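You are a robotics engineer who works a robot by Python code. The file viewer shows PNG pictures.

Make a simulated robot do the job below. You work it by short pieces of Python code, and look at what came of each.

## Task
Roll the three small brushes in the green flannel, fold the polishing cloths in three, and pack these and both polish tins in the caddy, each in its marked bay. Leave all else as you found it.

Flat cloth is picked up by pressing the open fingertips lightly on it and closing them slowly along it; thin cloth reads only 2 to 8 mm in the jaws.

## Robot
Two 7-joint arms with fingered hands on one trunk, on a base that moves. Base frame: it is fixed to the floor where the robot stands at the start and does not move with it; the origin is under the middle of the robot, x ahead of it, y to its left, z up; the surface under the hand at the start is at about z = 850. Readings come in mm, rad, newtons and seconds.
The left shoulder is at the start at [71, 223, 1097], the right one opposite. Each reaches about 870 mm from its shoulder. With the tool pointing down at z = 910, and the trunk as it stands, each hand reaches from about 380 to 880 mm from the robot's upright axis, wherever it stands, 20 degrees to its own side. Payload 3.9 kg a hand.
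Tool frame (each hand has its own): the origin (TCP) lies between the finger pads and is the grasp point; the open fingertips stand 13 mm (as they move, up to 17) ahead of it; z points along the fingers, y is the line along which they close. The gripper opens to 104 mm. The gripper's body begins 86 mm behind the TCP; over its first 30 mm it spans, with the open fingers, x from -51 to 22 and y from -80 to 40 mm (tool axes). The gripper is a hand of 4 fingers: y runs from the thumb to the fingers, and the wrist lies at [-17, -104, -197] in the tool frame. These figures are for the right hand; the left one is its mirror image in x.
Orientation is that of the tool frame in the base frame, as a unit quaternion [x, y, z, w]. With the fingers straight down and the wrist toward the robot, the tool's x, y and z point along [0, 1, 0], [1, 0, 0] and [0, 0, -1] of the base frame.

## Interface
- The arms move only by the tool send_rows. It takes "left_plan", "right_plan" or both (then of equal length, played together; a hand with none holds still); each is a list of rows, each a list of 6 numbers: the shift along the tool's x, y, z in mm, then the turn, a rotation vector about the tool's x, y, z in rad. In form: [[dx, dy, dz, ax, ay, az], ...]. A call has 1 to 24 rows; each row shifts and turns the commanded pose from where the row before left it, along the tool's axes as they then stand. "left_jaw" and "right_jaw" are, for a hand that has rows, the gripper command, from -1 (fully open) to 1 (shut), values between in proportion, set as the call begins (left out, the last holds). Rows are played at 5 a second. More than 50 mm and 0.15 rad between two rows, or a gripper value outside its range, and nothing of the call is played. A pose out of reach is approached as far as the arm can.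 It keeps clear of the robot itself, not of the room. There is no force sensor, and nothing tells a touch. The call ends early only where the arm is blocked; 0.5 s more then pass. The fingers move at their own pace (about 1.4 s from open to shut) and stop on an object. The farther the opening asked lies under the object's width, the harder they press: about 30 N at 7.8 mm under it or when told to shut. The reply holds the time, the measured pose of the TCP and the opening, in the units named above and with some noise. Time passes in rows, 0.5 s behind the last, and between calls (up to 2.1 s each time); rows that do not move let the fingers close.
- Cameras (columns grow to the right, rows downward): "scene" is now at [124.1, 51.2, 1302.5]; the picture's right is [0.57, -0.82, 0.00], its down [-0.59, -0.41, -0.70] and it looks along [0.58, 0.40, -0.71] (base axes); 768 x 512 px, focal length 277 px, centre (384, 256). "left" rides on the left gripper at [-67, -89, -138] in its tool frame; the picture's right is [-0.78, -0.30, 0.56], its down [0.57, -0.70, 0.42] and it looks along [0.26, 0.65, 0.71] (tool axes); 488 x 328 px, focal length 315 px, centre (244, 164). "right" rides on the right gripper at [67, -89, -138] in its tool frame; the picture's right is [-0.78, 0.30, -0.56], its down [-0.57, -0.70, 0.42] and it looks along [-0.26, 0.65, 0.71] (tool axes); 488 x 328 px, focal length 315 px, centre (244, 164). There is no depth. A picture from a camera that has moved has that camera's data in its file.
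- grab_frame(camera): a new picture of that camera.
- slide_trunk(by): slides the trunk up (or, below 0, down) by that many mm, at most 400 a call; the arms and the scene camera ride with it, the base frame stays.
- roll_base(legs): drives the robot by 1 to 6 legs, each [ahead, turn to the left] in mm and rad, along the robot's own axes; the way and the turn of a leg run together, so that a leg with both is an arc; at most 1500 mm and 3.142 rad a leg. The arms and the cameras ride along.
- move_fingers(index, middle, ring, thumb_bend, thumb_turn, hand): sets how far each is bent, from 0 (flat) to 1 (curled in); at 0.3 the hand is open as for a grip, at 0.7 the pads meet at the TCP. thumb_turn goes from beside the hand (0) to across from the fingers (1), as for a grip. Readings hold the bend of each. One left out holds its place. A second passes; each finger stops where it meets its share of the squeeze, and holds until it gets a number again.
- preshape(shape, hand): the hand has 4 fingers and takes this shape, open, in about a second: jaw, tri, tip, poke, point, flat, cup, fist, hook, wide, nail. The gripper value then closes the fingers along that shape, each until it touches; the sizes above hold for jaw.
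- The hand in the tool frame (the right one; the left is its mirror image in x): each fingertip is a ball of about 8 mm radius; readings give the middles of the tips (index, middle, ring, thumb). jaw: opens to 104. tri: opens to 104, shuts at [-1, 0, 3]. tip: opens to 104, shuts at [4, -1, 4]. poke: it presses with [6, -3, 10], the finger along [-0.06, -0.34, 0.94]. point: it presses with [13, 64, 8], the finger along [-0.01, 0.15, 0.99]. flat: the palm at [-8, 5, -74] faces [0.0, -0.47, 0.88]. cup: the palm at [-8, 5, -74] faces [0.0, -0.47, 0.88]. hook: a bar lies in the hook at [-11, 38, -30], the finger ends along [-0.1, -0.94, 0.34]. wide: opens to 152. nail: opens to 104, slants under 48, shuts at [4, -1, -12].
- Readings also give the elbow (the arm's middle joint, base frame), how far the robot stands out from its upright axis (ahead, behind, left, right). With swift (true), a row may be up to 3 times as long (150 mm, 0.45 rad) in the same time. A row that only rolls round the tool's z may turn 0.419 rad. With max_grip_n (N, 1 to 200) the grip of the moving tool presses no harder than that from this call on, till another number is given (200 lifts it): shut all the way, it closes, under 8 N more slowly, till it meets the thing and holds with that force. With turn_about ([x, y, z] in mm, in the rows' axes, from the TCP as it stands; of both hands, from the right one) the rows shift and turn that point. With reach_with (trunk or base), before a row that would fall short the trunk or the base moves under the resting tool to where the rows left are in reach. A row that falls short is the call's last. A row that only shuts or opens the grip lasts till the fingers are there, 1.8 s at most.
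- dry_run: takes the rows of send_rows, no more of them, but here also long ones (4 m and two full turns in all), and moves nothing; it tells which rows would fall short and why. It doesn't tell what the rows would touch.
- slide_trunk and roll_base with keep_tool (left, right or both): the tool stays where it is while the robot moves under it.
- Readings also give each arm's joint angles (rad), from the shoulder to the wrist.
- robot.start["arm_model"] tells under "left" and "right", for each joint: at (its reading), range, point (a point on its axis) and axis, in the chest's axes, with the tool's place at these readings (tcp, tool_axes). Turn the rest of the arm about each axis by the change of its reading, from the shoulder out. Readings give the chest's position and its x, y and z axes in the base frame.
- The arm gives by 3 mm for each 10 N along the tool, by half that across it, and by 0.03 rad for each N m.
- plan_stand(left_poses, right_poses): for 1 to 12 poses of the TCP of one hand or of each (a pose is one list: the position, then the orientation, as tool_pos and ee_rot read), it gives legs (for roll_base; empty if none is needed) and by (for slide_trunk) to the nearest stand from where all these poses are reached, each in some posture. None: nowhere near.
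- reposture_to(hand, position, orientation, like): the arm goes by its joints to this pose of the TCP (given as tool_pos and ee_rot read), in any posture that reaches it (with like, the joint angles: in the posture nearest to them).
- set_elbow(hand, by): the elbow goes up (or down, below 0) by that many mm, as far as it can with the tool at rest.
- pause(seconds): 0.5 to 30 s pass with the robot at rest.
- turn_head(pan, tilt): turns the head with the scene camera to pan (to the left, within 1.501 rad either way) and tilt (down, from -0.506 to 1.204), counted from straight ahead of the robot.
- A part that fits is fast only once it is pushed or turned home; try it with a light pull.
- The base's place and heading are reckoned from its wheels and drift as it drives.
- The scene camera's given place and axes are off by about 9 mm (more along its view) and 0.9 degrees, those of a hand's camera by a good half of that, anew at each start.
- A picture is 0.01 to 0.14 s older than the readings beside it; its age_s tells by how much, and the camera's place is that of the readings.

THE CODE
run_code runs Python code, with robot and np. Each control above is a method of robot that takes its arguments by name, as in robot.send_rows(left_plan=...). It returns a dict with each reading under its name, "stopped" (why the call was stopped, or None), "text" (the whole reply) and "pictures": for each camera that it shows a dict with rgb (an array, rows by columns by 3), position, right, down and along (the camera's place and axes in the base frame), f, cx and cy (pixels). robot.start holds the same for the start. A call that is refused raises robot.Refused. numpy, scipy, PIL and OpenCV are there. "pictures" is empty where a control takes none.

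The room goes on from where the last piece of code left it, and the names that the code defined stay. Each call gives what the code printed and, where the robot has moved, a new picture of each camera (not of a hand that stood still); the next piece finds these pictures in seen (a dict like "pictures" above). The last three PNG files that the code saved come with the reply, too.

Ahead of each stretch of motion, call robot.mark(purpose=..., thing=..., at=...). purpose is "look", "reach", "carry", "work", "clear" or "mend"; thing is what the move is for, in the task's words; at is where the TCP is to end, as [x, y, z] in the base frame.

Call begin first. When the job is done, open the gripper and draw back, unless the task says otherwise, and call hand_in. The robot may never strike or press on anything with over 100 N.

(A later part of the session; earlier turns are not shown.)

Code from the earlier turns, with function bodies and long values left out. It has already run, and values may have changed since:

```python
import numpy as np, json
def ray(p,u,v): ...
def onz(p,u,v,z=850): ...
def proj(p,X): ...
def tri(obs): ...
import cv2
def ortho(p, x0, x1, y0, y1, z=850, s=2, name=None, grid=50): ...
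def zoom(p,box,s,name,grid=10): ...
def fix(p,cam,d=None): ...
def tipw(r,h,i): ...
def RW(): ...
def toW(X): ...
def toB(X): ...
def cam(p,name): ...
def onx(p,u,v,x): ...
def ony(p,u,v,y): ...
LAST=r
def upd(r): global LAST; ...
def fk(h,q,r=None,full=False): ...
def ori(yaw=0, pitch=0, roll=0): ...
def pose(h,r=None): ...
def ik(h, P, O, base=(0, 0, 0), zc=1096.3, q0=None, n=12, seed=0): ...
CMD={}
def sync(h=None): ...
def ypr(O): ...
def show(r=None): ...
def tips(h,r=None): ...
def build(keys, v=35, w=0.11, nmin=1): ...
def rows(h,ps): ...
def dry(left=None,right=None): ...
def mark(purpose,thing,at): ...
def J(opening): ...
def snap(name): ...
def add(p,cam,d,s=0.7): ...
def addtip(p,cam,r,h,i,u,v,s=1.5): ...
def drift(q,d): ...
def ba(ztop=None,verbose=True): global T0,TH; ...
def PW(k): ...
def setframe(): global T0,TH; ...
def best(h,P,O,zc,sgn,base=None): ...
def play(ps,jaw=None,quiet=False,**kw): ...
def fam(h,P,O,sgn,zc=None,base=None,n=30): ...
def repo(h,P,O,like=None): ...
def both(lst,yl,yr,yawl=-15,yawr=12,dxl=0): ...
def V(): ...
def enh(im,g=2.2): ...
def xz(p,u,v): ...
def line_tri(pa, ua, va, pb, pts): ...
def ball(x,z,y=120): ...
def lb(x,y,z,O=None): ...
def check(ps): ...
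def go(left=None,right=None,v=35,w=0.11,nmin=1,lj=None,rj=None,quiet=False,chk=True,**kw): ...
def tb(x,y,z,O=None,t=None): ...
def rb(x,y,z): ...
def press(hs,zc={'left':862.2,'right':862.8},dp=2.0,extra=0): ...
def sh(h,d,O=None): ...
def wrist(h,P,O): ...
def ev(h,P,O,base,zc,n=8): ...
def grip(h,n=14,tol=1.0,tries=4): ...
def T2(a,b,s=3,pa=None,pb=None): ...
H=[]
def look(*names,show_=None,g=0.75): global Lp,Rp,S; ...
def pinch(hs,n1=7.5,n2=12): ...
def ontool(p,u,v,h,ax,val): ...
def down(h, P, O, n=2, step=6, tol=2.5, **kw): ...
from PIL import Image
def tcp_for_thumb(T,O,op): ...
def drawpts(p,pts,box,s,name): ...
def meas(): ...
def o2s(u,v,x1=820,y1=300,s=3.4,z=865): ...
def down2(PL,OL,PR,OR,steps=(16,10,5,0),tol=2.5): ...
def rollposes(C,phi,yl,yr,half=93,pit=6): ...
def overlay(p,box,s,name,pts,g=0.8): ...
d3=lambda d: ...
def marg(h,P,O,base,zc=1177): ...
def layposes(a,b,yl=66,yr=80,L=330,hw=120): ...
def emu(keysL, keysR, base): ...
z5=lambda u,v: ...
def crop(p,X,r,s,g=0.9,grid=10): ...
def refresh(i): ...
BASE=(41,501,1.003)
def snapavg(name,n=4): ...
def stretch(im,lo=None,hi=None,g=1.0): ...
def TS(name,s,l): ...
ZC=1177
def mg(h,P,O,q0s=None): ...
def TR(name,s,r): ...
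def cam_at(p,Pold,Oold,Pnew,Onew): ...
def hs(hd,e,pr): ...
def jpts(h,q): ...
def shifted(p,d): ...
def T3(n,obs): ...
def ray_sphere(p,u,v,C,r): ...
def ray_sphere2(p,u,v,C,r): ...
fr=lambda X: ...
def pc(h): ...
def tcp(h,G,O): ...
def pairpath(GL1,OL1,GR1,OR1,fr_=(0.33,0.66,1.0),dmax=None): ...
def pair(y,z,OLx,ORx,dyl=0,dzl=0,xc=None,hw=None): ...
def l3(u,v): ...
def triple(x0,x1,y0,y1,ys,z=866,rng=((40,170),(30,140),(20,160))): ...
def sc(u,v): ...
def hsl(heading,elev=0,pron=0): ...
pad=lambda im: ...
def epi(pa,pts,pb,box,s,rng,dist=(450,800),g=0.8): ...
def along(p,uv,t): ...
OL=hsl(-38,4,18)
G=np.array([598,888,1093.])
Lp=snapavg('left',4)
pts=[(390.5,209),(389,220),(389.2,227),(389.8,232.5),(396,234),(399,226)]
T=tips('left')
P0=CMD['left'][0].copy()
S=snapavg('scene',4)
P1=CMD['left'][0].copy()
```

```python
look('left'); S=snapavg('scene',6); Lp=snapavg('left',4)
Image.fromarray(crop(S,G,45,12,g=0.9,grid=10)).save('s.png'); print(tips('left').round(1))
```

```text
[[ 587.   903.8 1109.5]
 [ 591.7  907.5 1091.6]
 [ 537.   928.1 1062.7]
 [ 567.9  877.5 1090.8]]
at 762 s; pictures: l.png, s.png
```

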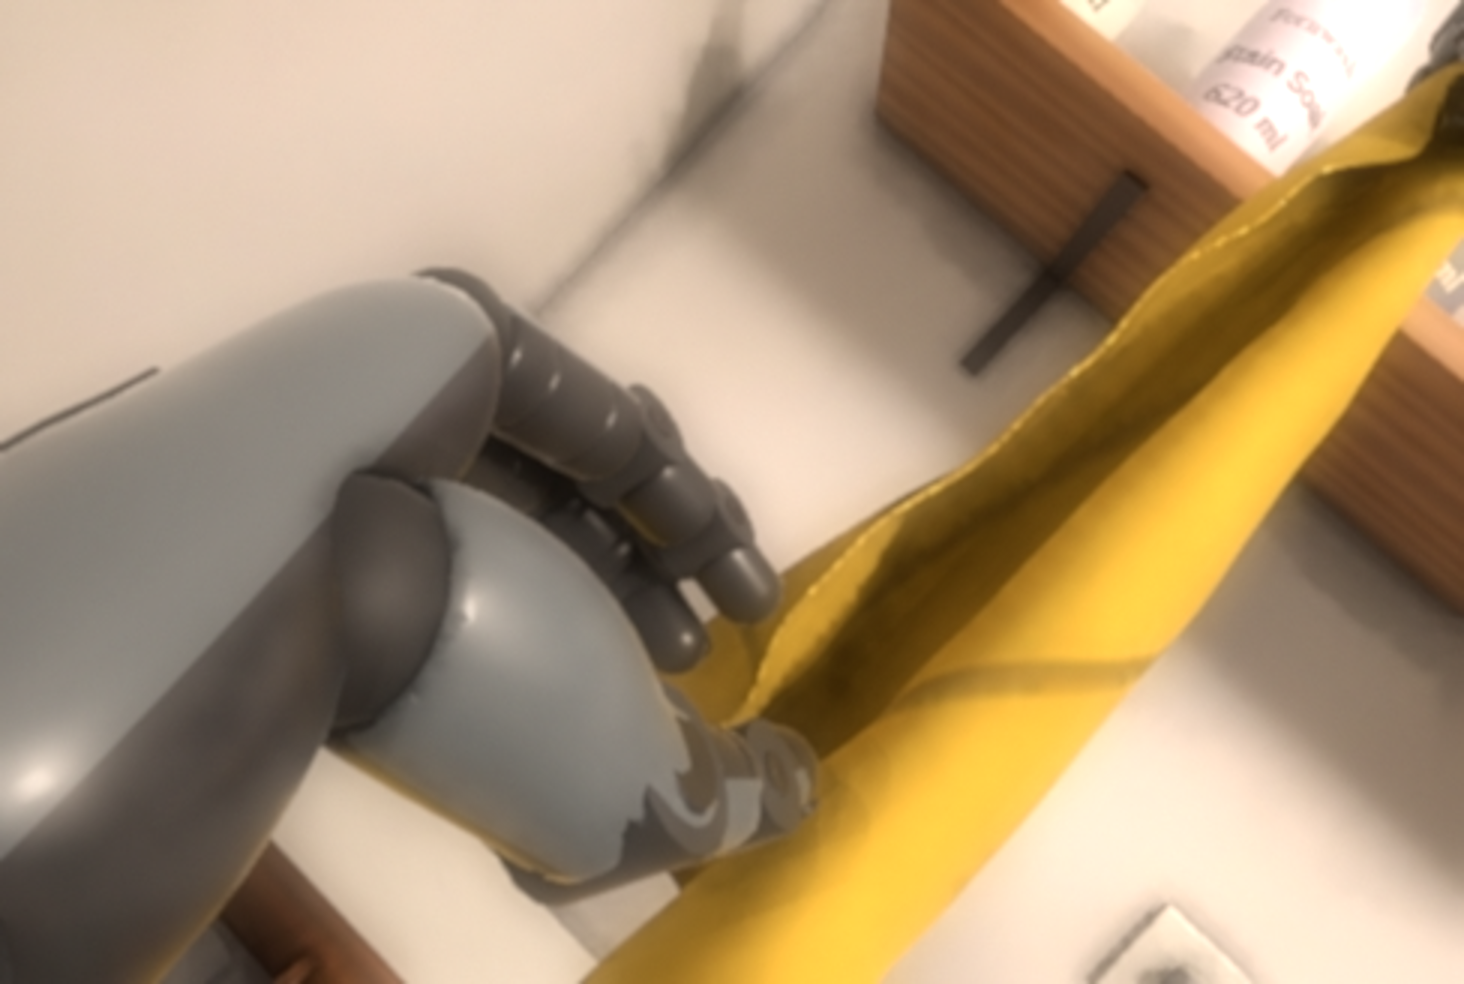

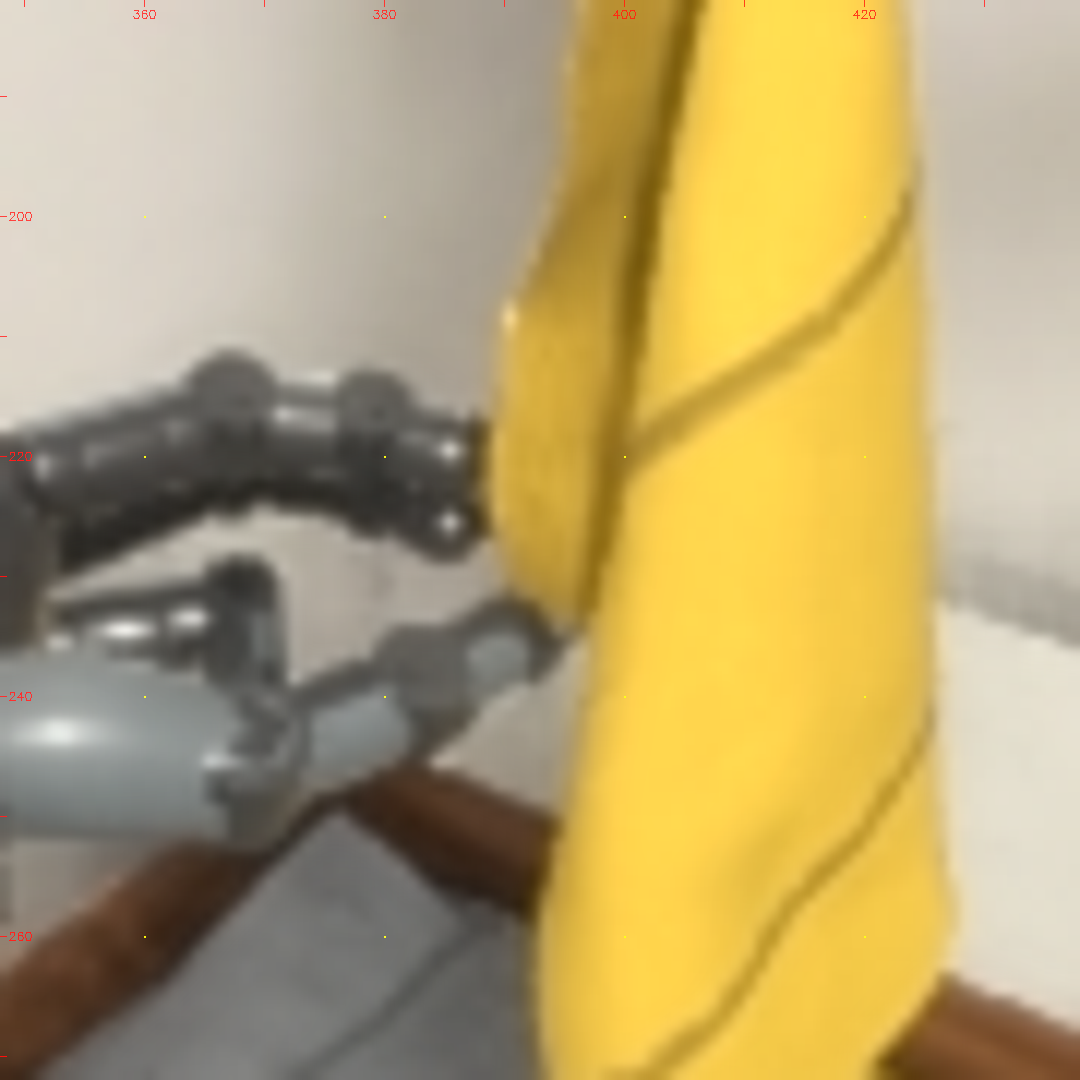

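```python
pts=[(390.5,208.5),(388.8,218),(389,224),(390,229),(393,232.5),(396,234.5)]
Image.fromarray(epi(S,pts,Lp,(215,150,335,280),8,(10,200))).save('a.png')
for k,p_ in enumerate(pts): print(k,[along(S,p_,t).round().tolist() for t in (590,600,610,620)])
```

```text
0 [[589.0, 892.0, 1142.0], [596.0, 897.0, 1138.0], [604.0, 902.0, 1133.0], [611.0, 907.0, 1129.0]]
1 [[580.0, 890.0, 1124.0], [587.0, 895.0, 1120.0], [594.0, 900.0, 1115.0], [602.0, 904.0, 1110.0]]
2 [[575.0, 886.0, 1113.0], [582.0, 891.0, 1108.0], [590.0, 895.0, 1103.0], [597.0, 900.0, 1099.0]]
3 [[572.0, 881.0, 1104.0], [579.0, 886.0, 1099.0], [586.0, 890.0, 1094.0], [594.0, 895.0, 1089.0]]
4 [[573.0, 873.0, 1098.0], [580.0, 878.0, 1093.0], [587.0, 883.0, 1088.0], [594.0, 887.0, 1082.0]]
5 [[574.0, 867.0, 1094.0], [582.0, 871.0, 1089.0], [589.0, 876.0, 1084.0], [596.0, 880.0, 1079.0]]
at 762 s; pictures: a.png
```

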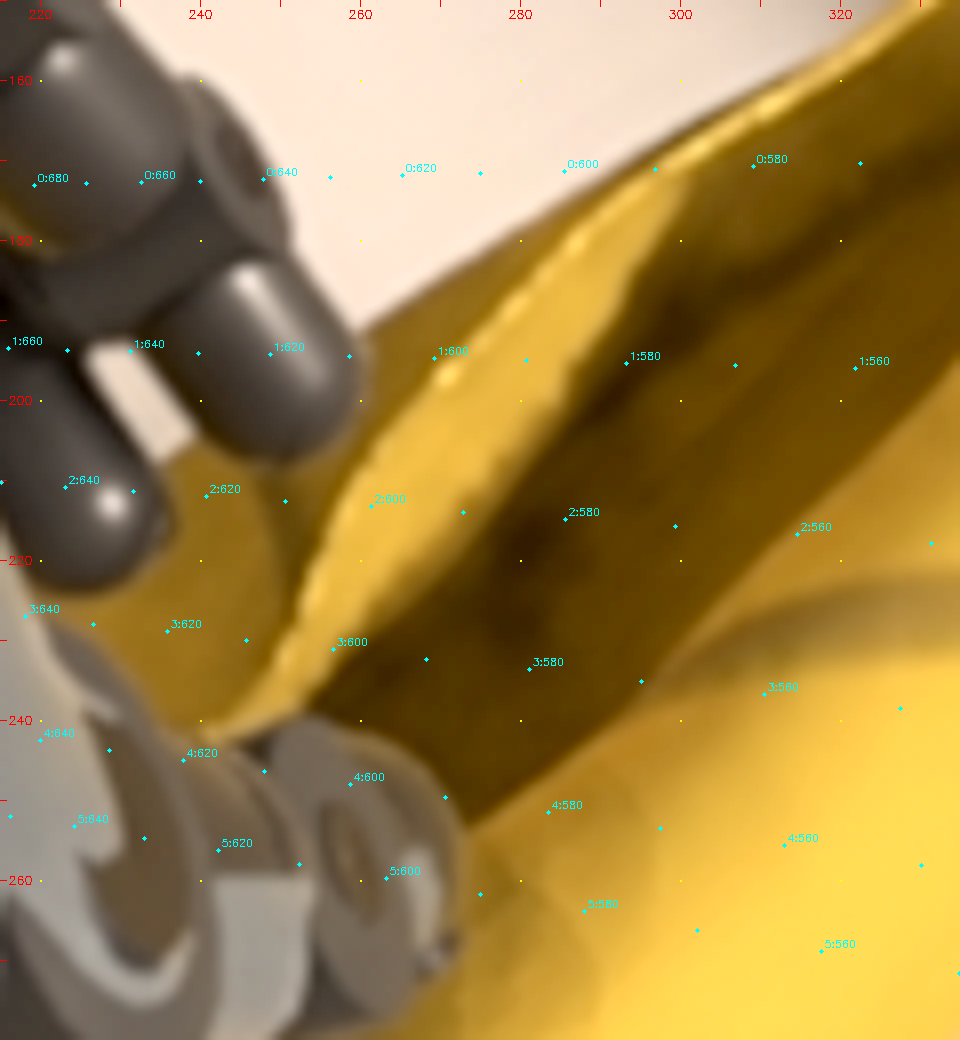

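```python
P2=CMD['left'][0].copy()
go(left=[(P2+[15.5,-8,2],OL)],v=6)
look('scene','left')
S=snapavg('scene',4)
Image.fromarray(crop(S,G,45,12,g=0.9,grid=10)).save('s.png'); print(tips('left').round(1))
```

```text
left [ 591.8  886.  1098.6] ypr [-49.1 101.7 -71.2] err [-0.4  1.7 -1.2] open 19.7 tri bend [0.62, 0.62, 0.95, 0.63, 1.0] 
    q [ 0.83  0.11 -0.83  1.36  0.82  0.04  1.24] elb [ 40. 865. 996.]
right [ 600.3  862.  1304.4] ypr [80.2 42.   0.1] err [ 0.3  2.  -0.6] open 0.2 tri bend [0.71, 0.71, 1.0, 0.7, 1.0] 
    q [ 2.44  1.9  -2.22  1.8  -0.89  0.36  2.79] elb [ 510.  328. 1296.]
t 762.7 base [ 41. 501.] 1.003 chest z 1177.2
[[ 602.9  896.  1111.6]
 [ 607.7  899.7 1093.7]
 [ 553.   920.4 1064.8]
 [ 583.9  869.7 1092.8]]
at 764 s; pictures: scene, left, l.png, s.png
```

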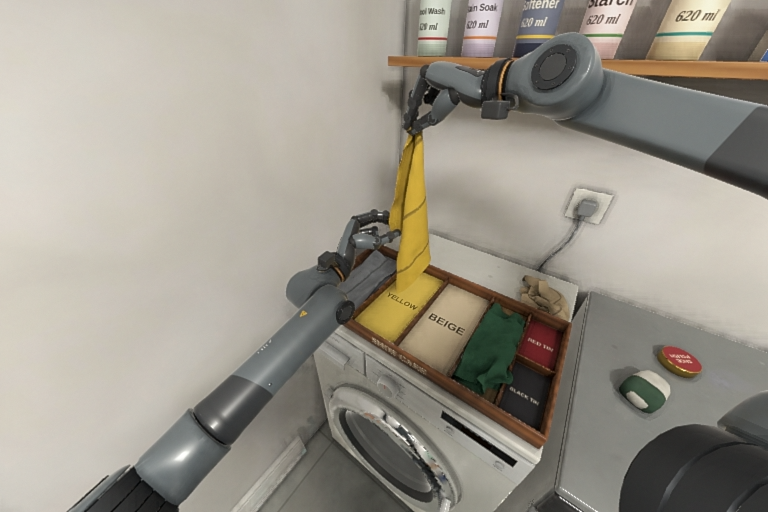

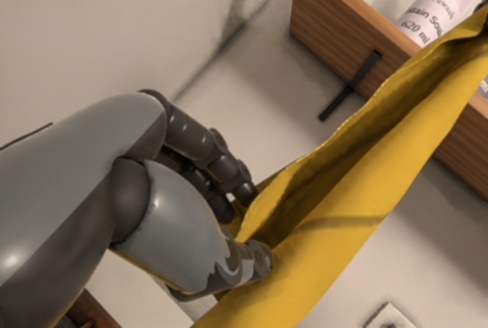

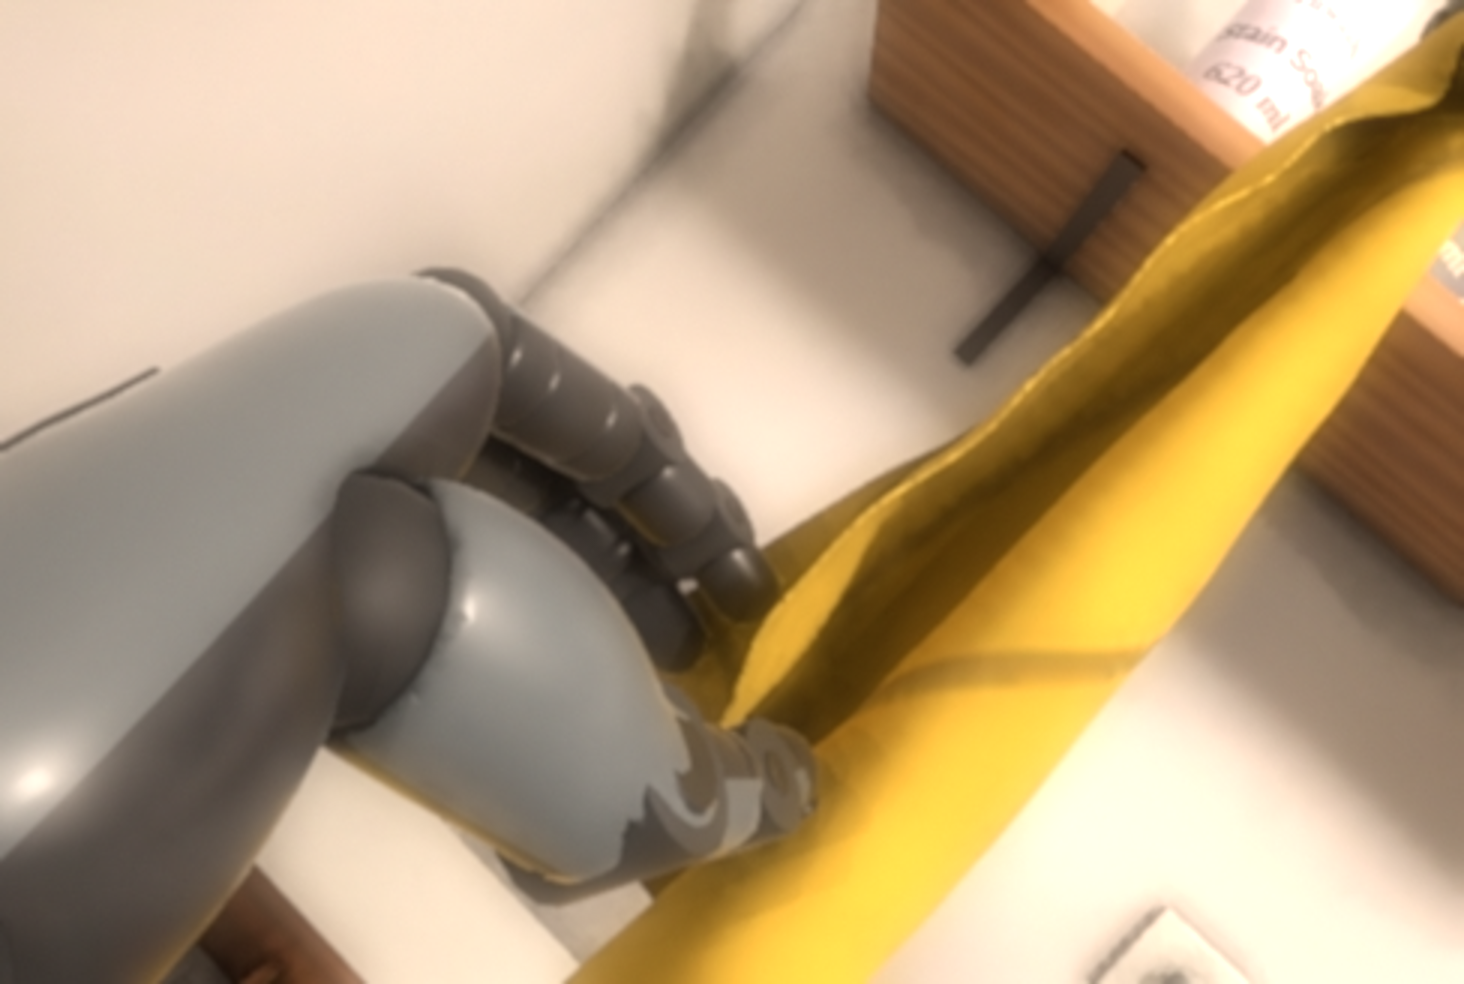

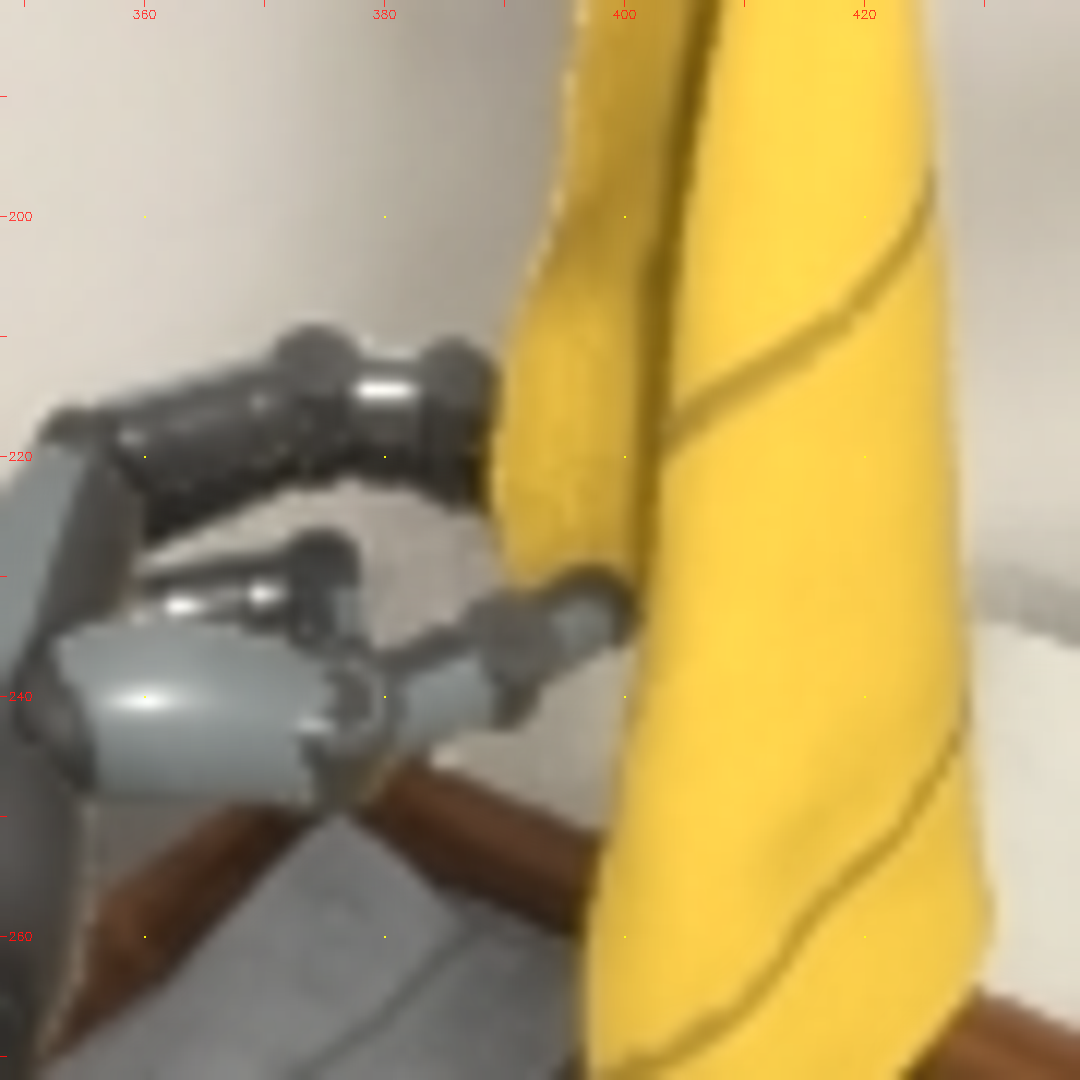

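```python
go(left=[(CMD['left'][0]+[0.5,-0.5,-2],OL)],lj=1,max_grip_n=15,quiet=True)
grip('left',15)
print(np.linalg.norm(pc('left')-pc('right')))
kl,kr=pairpath((515,845,1195),ori(62,40),(718,845,1195),ori(80,30,10))
dry(left=kl,right=kr)
lay=[pair(812,1140,ori(62,36),ori(80,26,8),xc=615,hw=103),pair(912,1050,ori(62,30),ori(78,22,5),xc=615,hw=103),pair(815,955,ori(62,24),ori(78,16),xc=615,hw=103),pair(890,885,ori(62,14),ori(76,10),xc=615,hw=103)]
dry(left=kl+[p[0] for p in lay],right=kr+[p[1] for p in lay])
look('scene','left')
```

```text
open 0.0 [0.7, 0.7, 0.95, 0.7, 1.0] 764.9
206.44875809160206
every row is in reach
every row is in reach
at 765 s; pictures: scene, left, l.png
```

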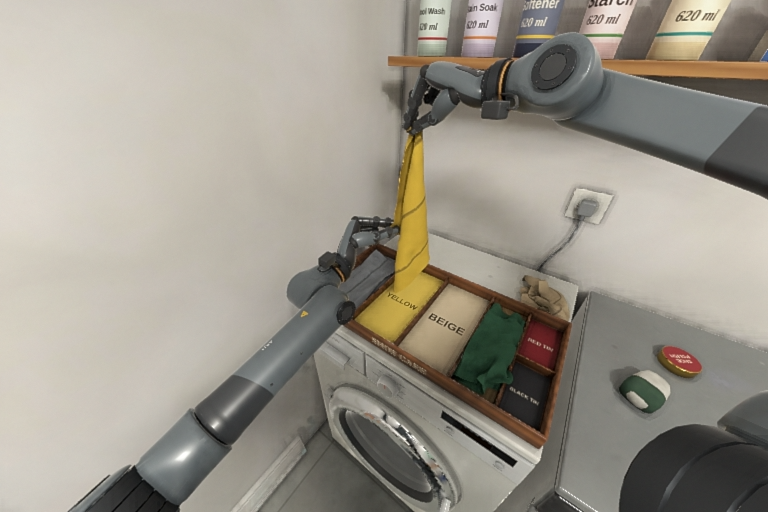

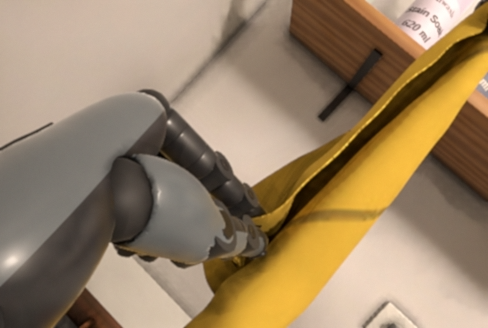

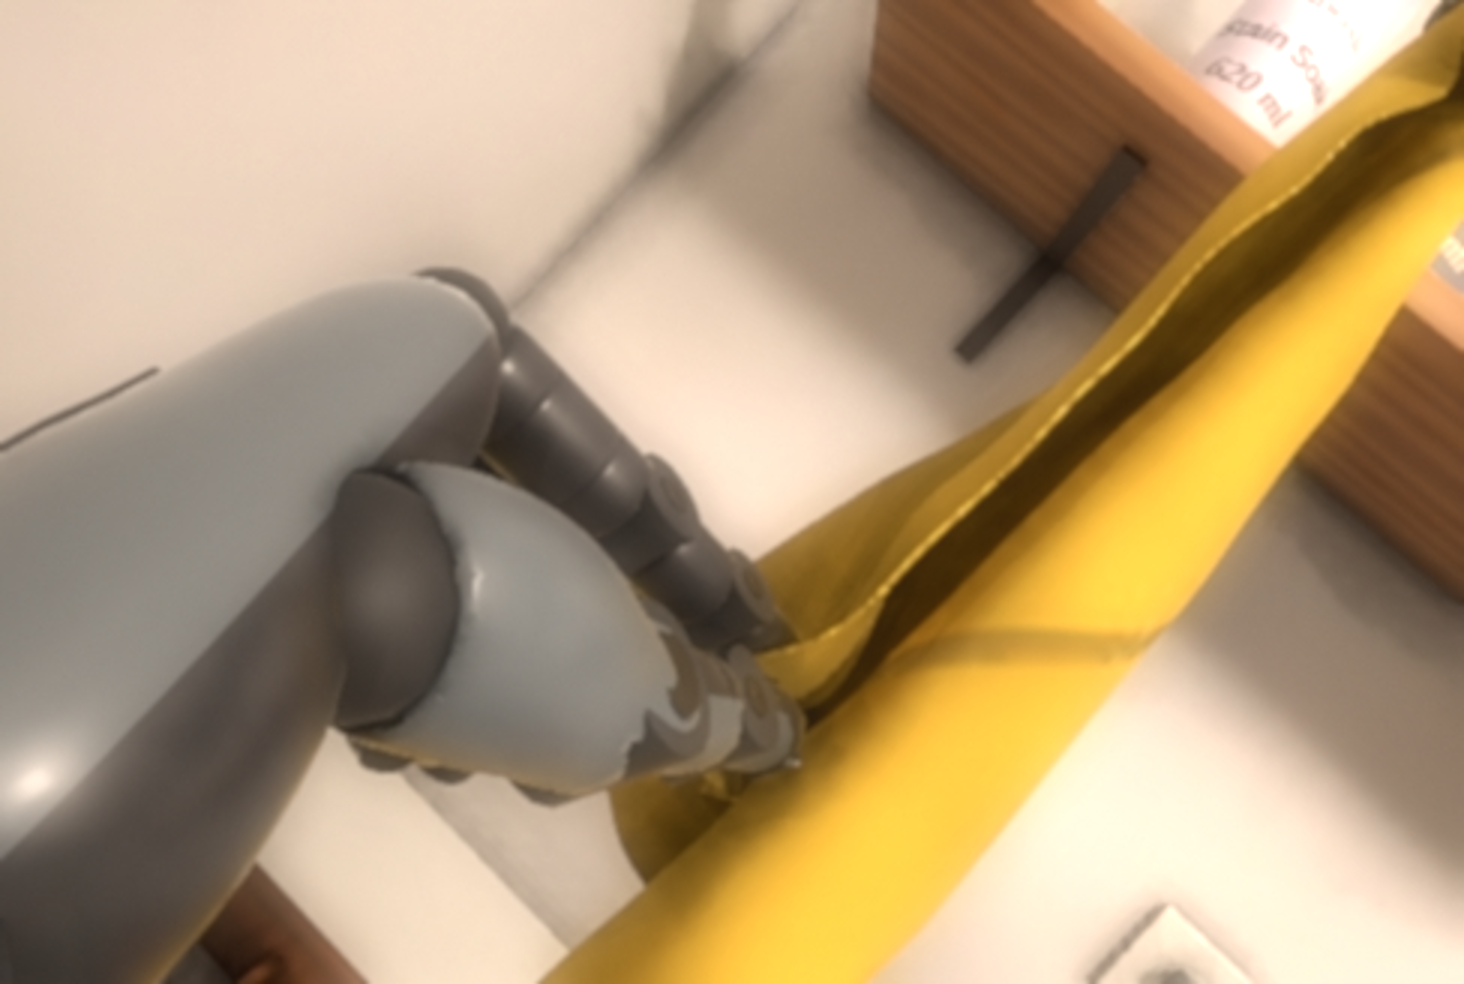

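```python
mark('work','yellow polishing cloth',(718,845,1200))
kl,kr=pairpath((513,850,1203),ori(62,40),(718,850,1203),ori(80,30,8))
go(left=kl,right=kr,v=18,w=0.09)
```

```text
left [ 515.5  849.6 1206.6] ypr [61.8 40.1  0.2] err [ 0.9  0.8 -0.7] open 0.0 tri bend [0.69, 0.72, 1.0, 0.7, 1.0] 
    q [ 1.6   0.08 -1.15  1.55  0.16 -1.87  1.51] elb [ 137.  873. 1187.]
right [ 716.3  852.4 1206.4] ypr [79.9 30.3  8.1] err [-0.4  1.7 -1.1] open 0.2 tri bend [0.71, 0.71, 1.0, 0.7, 1.0] 
    q [ 2.04  1.74 -2.16  1.48 -0.2   0.52  2.18] elb [ 530.  369. 1302.]
t 769.9 base [ 41. 501.] 1.003 chest z 1177.0
at 770 s; pictures: scene, right, left
```

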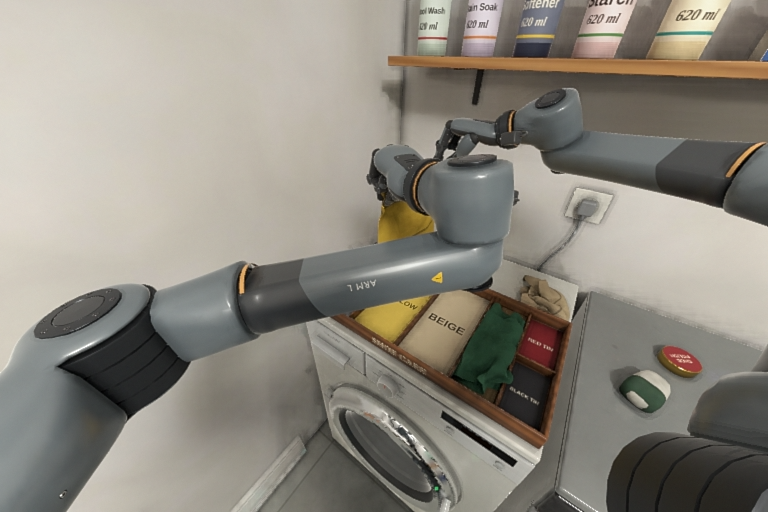

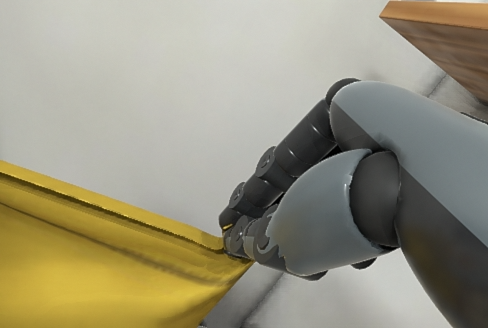

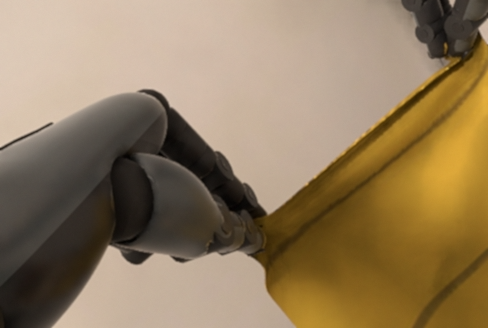

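```python
look('scene','left','right')
S=snapavg('scene',4)
Image.fromarray(crop(S,(615,850,1060),110,5,g=0.8,grid=20)).save('s.png')
```

```text
at 771 s; pictures: l.png, r.png, s.png
```

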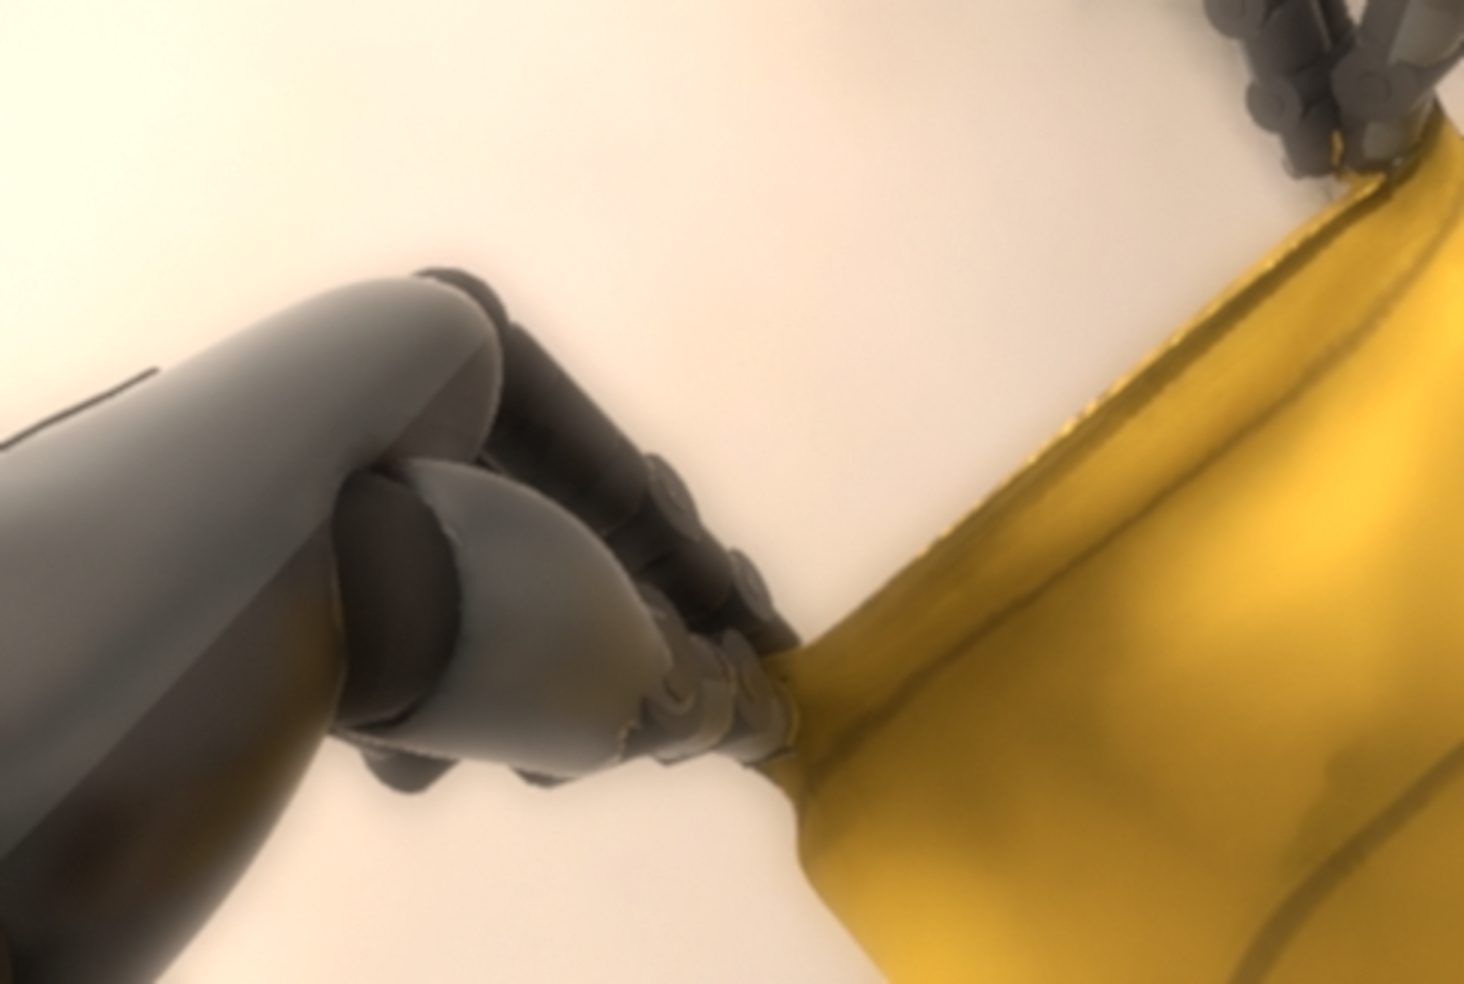

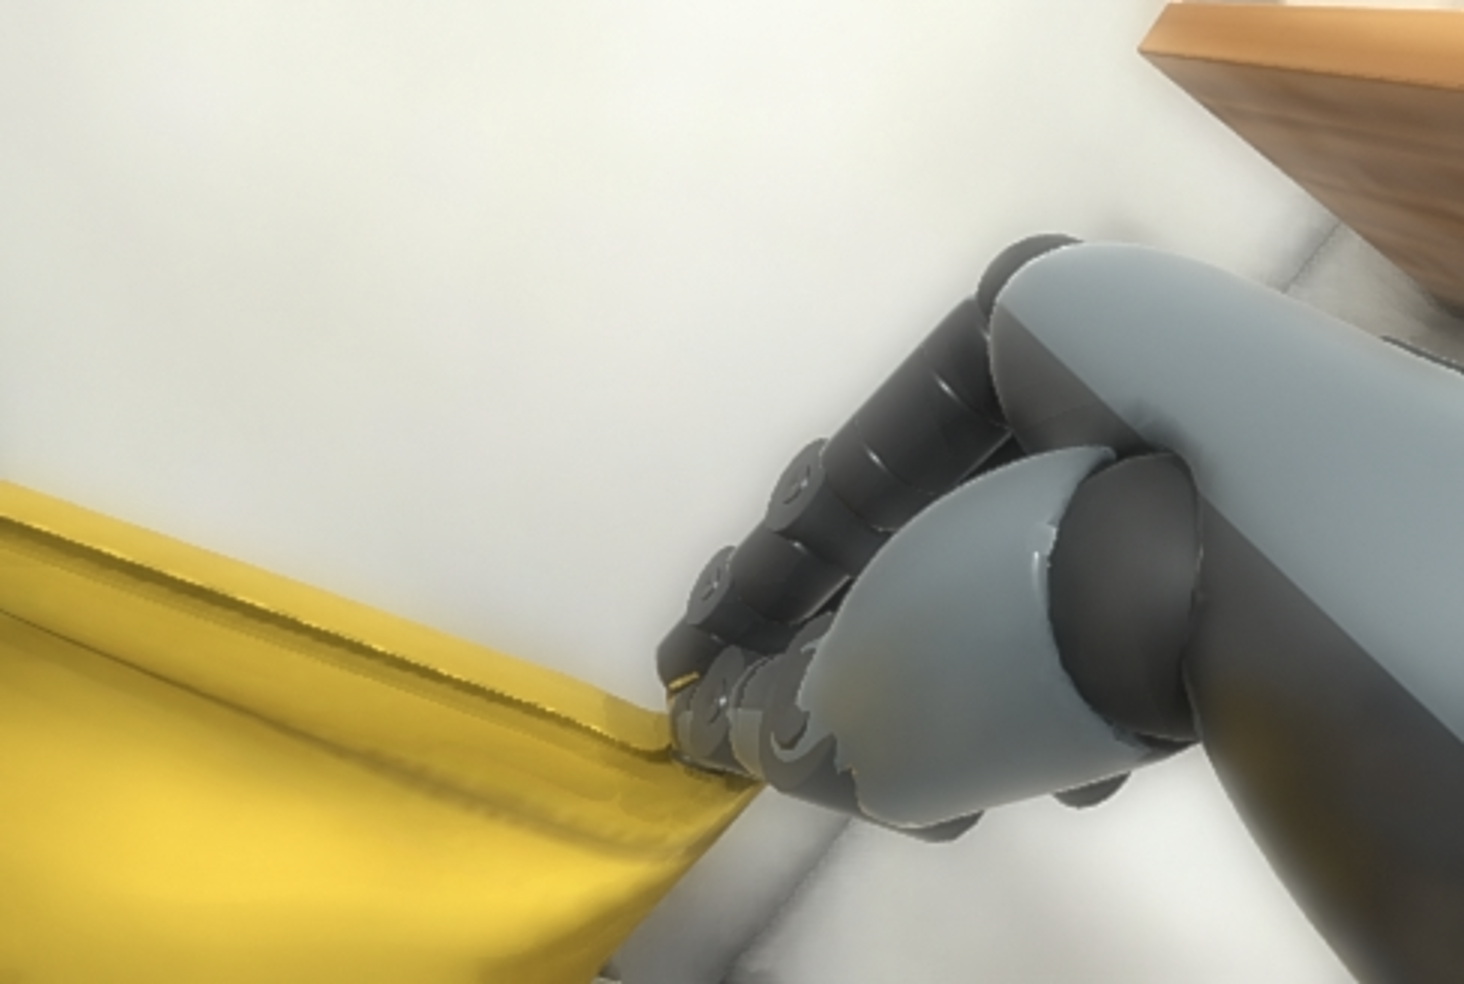

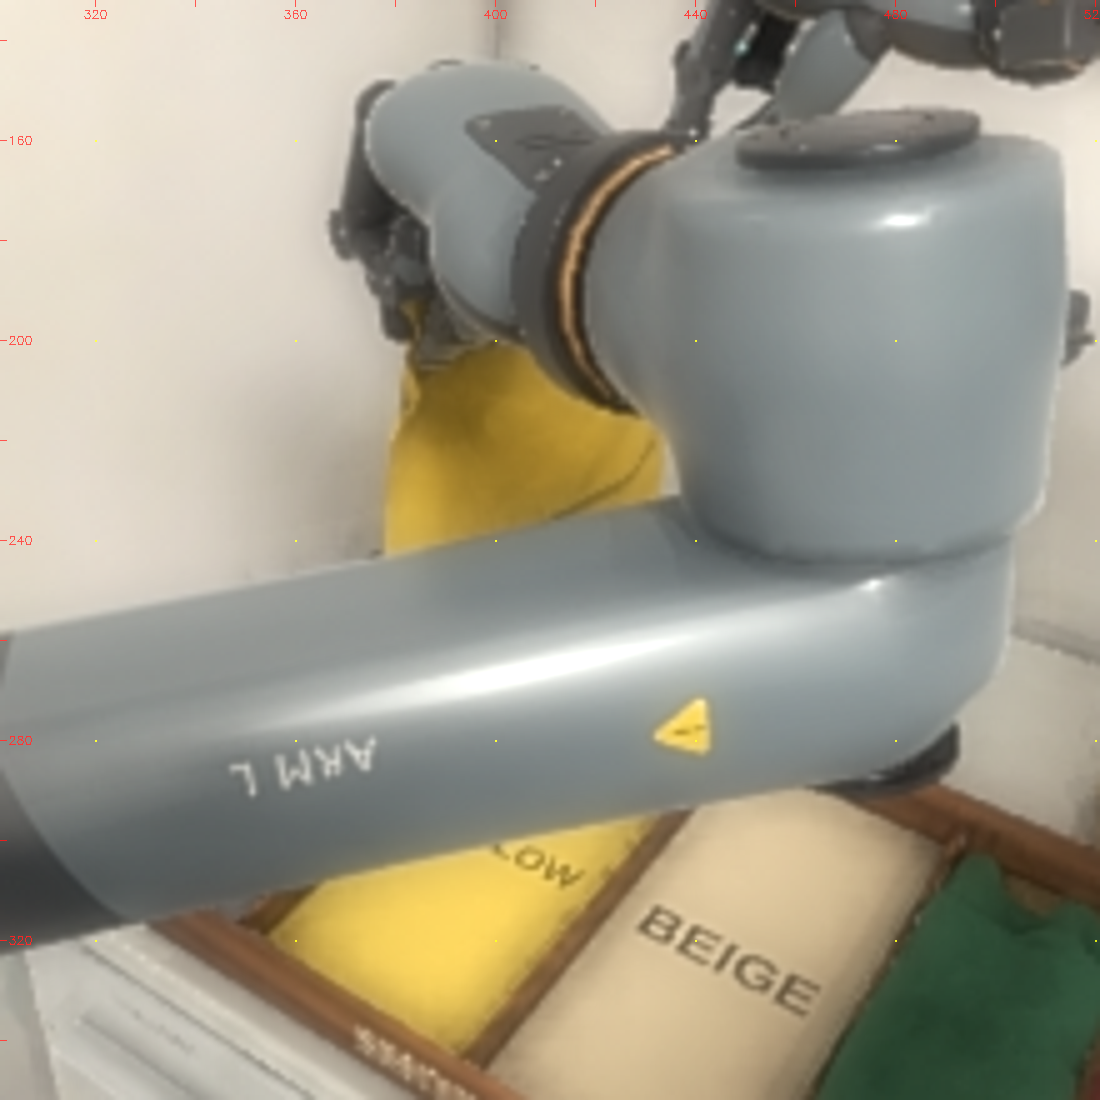

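```python
print(ZC,BASE)
def occl(h,P,O,q0=None):
    q0=LAST[h+'_joint angles'] if q0 is None else q0
    r=ik(h,np.array(P,float),O,base=BASE,zc=ZC,n=1,q0=q0)
    return r
print(np.round(jpts('left',LAST['left_joint angles'])))
```

```text
1177 (41, 501, 1.003)
[[[-5.100e+01  6.420e+02  1.177e+03]
  [-9.300e+01  6.940e+02  1.197e+03]
  [-3.100e+01  7.550e+02  1.194e+03]
  [ 1.330e+02  8.760e+02  1.190e+03]
  [ 2.320e+02  8.220e+02  1.202e+03]
  [ 4.010e+02  6.770e+02  1.290e+03]
  [ 4.270e+02  7.250e+02  1.278e+03]]

 [[ 1.000e+00 -1.000e+00 -0.000e+00]
  [ 0.000e+00 -0.000e+00  1.000e+00]
  [-1.000e+00 -1.000e+00  0.000e+00]
  [ 0.000e+00 -0.000e+00 -1.000e+00]
  [-1.000e+00  1.000e+00 -0.000e+00]
  [-0.000e+00 -0.000e+00 -1.000e+00]
  [-0.000e+00 -1.000e+00  0.000e+00]]]
at 771 s; pictures: none, as the robot has not moved
```

```python
def armdraw(im,h,P,O,q0,col,s=1,box=(0,0)):
    r=ik(h,np.array(P,float),O,base=BASE,zc=ZC,n=1,q0=q0)
    if not r: return None
    q=r[0][0]; pts,_=jpts(h,q)
    chain=[(pts[3],pts[5],42),(pts[5],pts[6],48),(pts[6],P+O.apply([10 if h=='left' else -10,0,-90]),40),(P+O.apply([10 if h=='left' else -10,0,-90]),P,25),(P+O.apply([-67 if h=='left' else 67,-89,-138]),pts[6],12)]
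    for a,b,rad in chain:
        for f in np.linspace(0,1,9):
            X=a*(1-f)+b*f; d=(X-S['position'])@S['along']; u,v=proj(S,X)
            cv2.circle(im,(int((u-box[0])*s),int((v-box[1])*s)),int(rad/d*S['f']*s),col,1)
    return q.round(2),round(r[0][2],2)
bg=H[357]['rgb'] if H[357].get('cam')=='scene' else H[358]['rgb']
tiles=[]
q0=[0.9,0.45,-1.0,1.6,0.1,-0.6,1.0]
for yaw,pit in [(5,50),(20,45),(35,40),(50,35)]:
    row=[]
    for y,z,dp in [(815,1140,0),(910,1050,-5),(815,955,-12)]:
        im=np.ascontiguousarray(np.array(Image.fromarray(bg[140:420,250:530]).resize((420,420))))
        O=ori(yaw,pit+dp); print(yaw,y,z,armdraw(im,'left',tcp('left',(510,y,z),O),O,q0,(255,0,0),1.5,(250,140)))
        row.append(im)
    tiles.append(np.vstack(row))
Image.fromarray(np.hstack(tiles)).save('a.png')
```

```text
5 815 1140 (array([ 0.97,  0.39, -1.01,  1.97,  0.02, -0.73,  1.01]), np.float64(0.55))
5 910 1050 (array([ 0.91,  0.51, -1.03,  1.78,  0.13, -0.46,  0.93]), np.float64(0.73))
5 815 955 (array([ 0.77,  0.34, -1.17,  1.78, -0.1 , -0.61,  0.97]), np.float64(0.73))
20 815 1140 (array([ 1.02,  0.24, -1.03,  1.94, -0.1 , -1.13,  1.08]), np.float64(0.57))
20 910 1050 (array([ 0.91,  0.38, -1.02,  1.8 , -0.03, -0.85,  1.03]), np.float64(0.71))
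20 815 955 (array([ 0.77,  0.21, -1.18,  1.76, -0.21, -0.97,  1.08]), np.float64(0.61))
35 815 1140 (array([ 1.1 ,  0.07, -1.04,  1.83, -0.16, -1.47,  1.14]), np.float64(0.47))
35 910 1050 (array([ 0.95,  0.23, -1.02,  1.74, -0.12, -1.2 ,  1.12]), np.float64(0.63))
35 815 955 (array([ 0.81,  0.06, -1.19,  1.67, -0.25, -1.29,  1.19]), np.float64(0.46))
50 815 1140 (array([ 1.19, -0.1 , -1.01,  1.64, -0.19, -1.73,  1.21]), np.float64(0.27))
50 910 1050 (array([ 1.02,  0.07, -1.01,  1.59, -0.16, -1.49,  1.21]), np.float64(0.47))
50 815 955 (array([ 0.86, -0.1 , -1.16,  1.51, -0.26, -1.55,  1.3 ]), np.float64(0.3))
at 771 s; pictures: a.png
```

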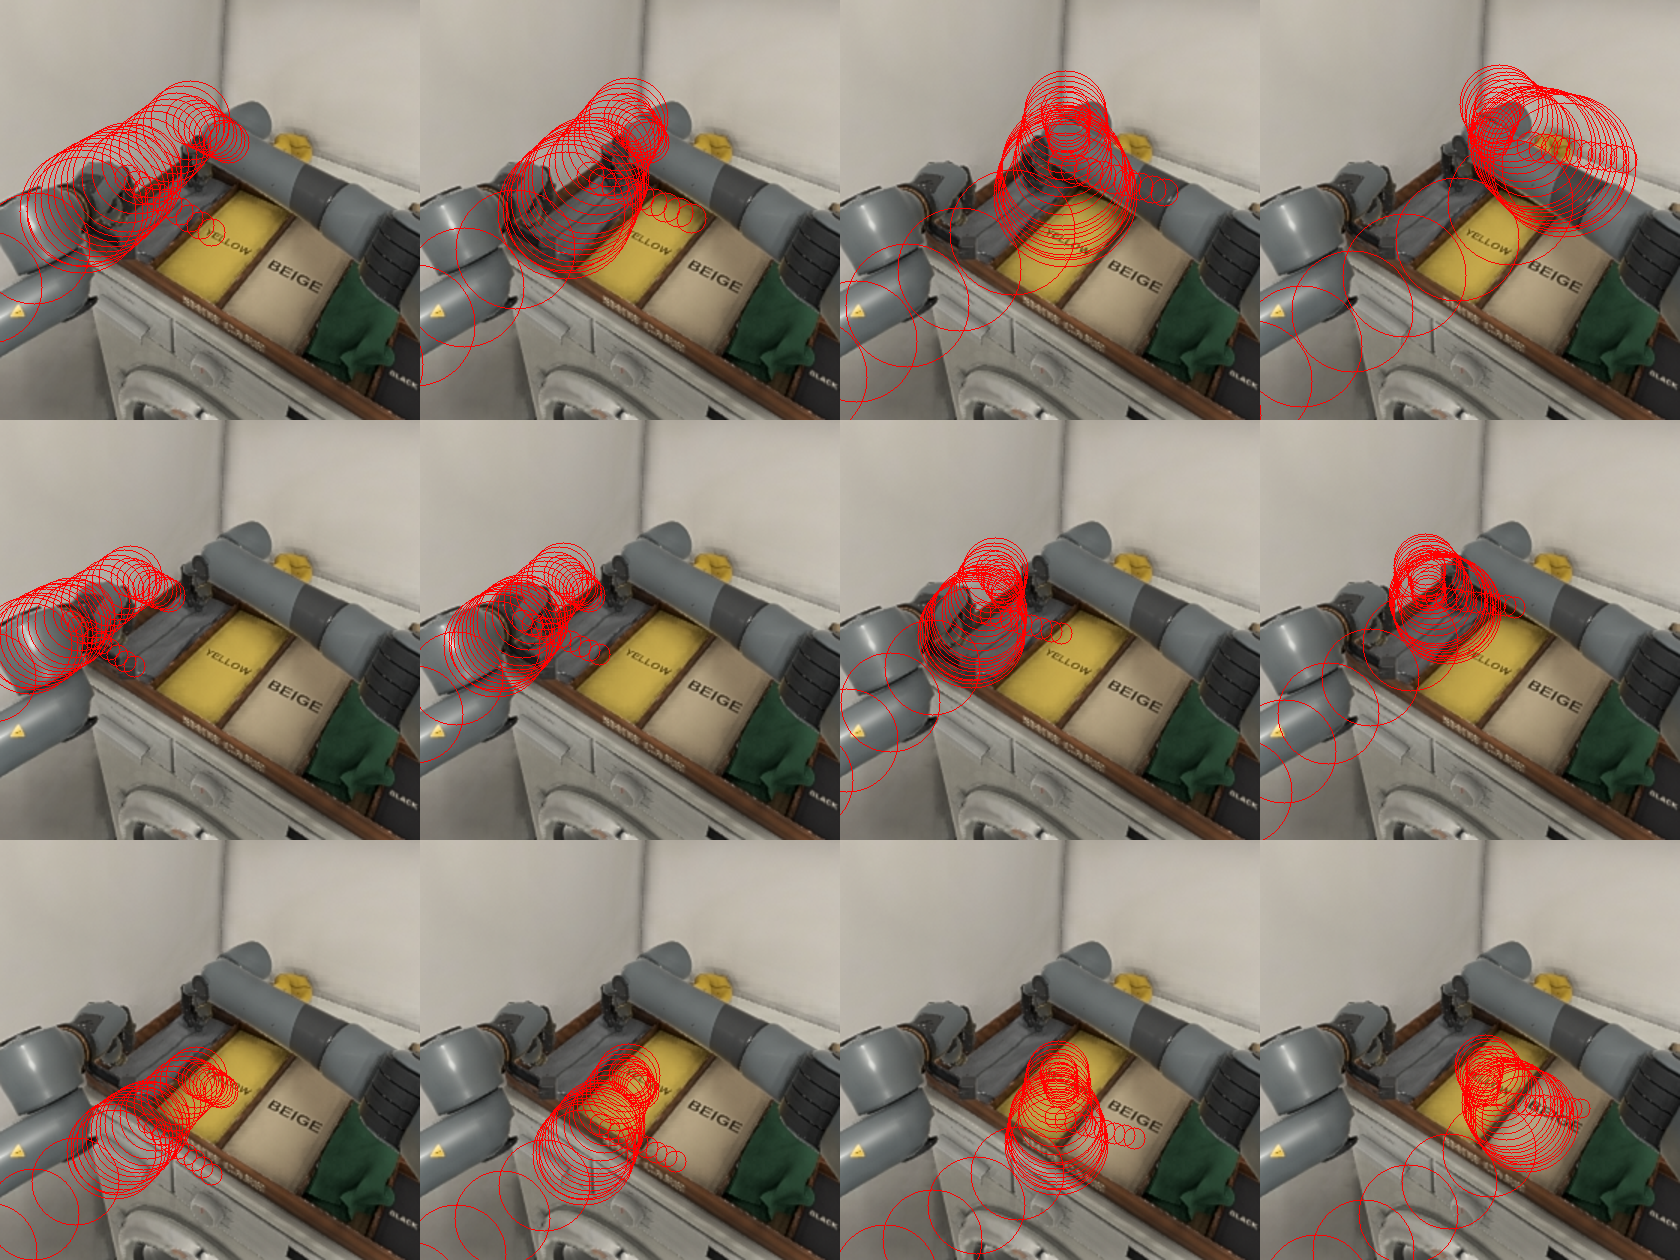

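```python
p=pair(828,1166,ori(18,42),ori(80,26,8),xc=612,hw=102.5)
dry(left=[p[0]],right=[p[1]])
go(left=[p[0]],right=[p[1]],v=12,w=0.08)
```

```text
every row is in reach
left [ 510.1  827.7 1167.9] ypr [18.3 42.3  0.1] err [ 0.4  1.7 -2.4] open 0.0 tri bend [0.68, 0.71, 1.0, 0.7, 1.0] 
    q [ 1.31  0.48 -1.14  1.97  0.15 -1.07  1.29] elb [  22.  953. 1141.]
right [ 712.9  829.5 1170.8] ypr [80.  26.3  8.1] err [-0.4  2.1 -0.7] open 0.2 tri bend [0.71, 0.71, 1.0, 0.7, 1.0] 
    q [ 2.02  1.78 -2.19  1.52 -0.27  0.55  2.19] elb [ 529.  356. 1296.]
t 773.7 base [ 41. 501.] 1.003 chest z 1177.2
at 774 s; pictures: scene, right, left
```

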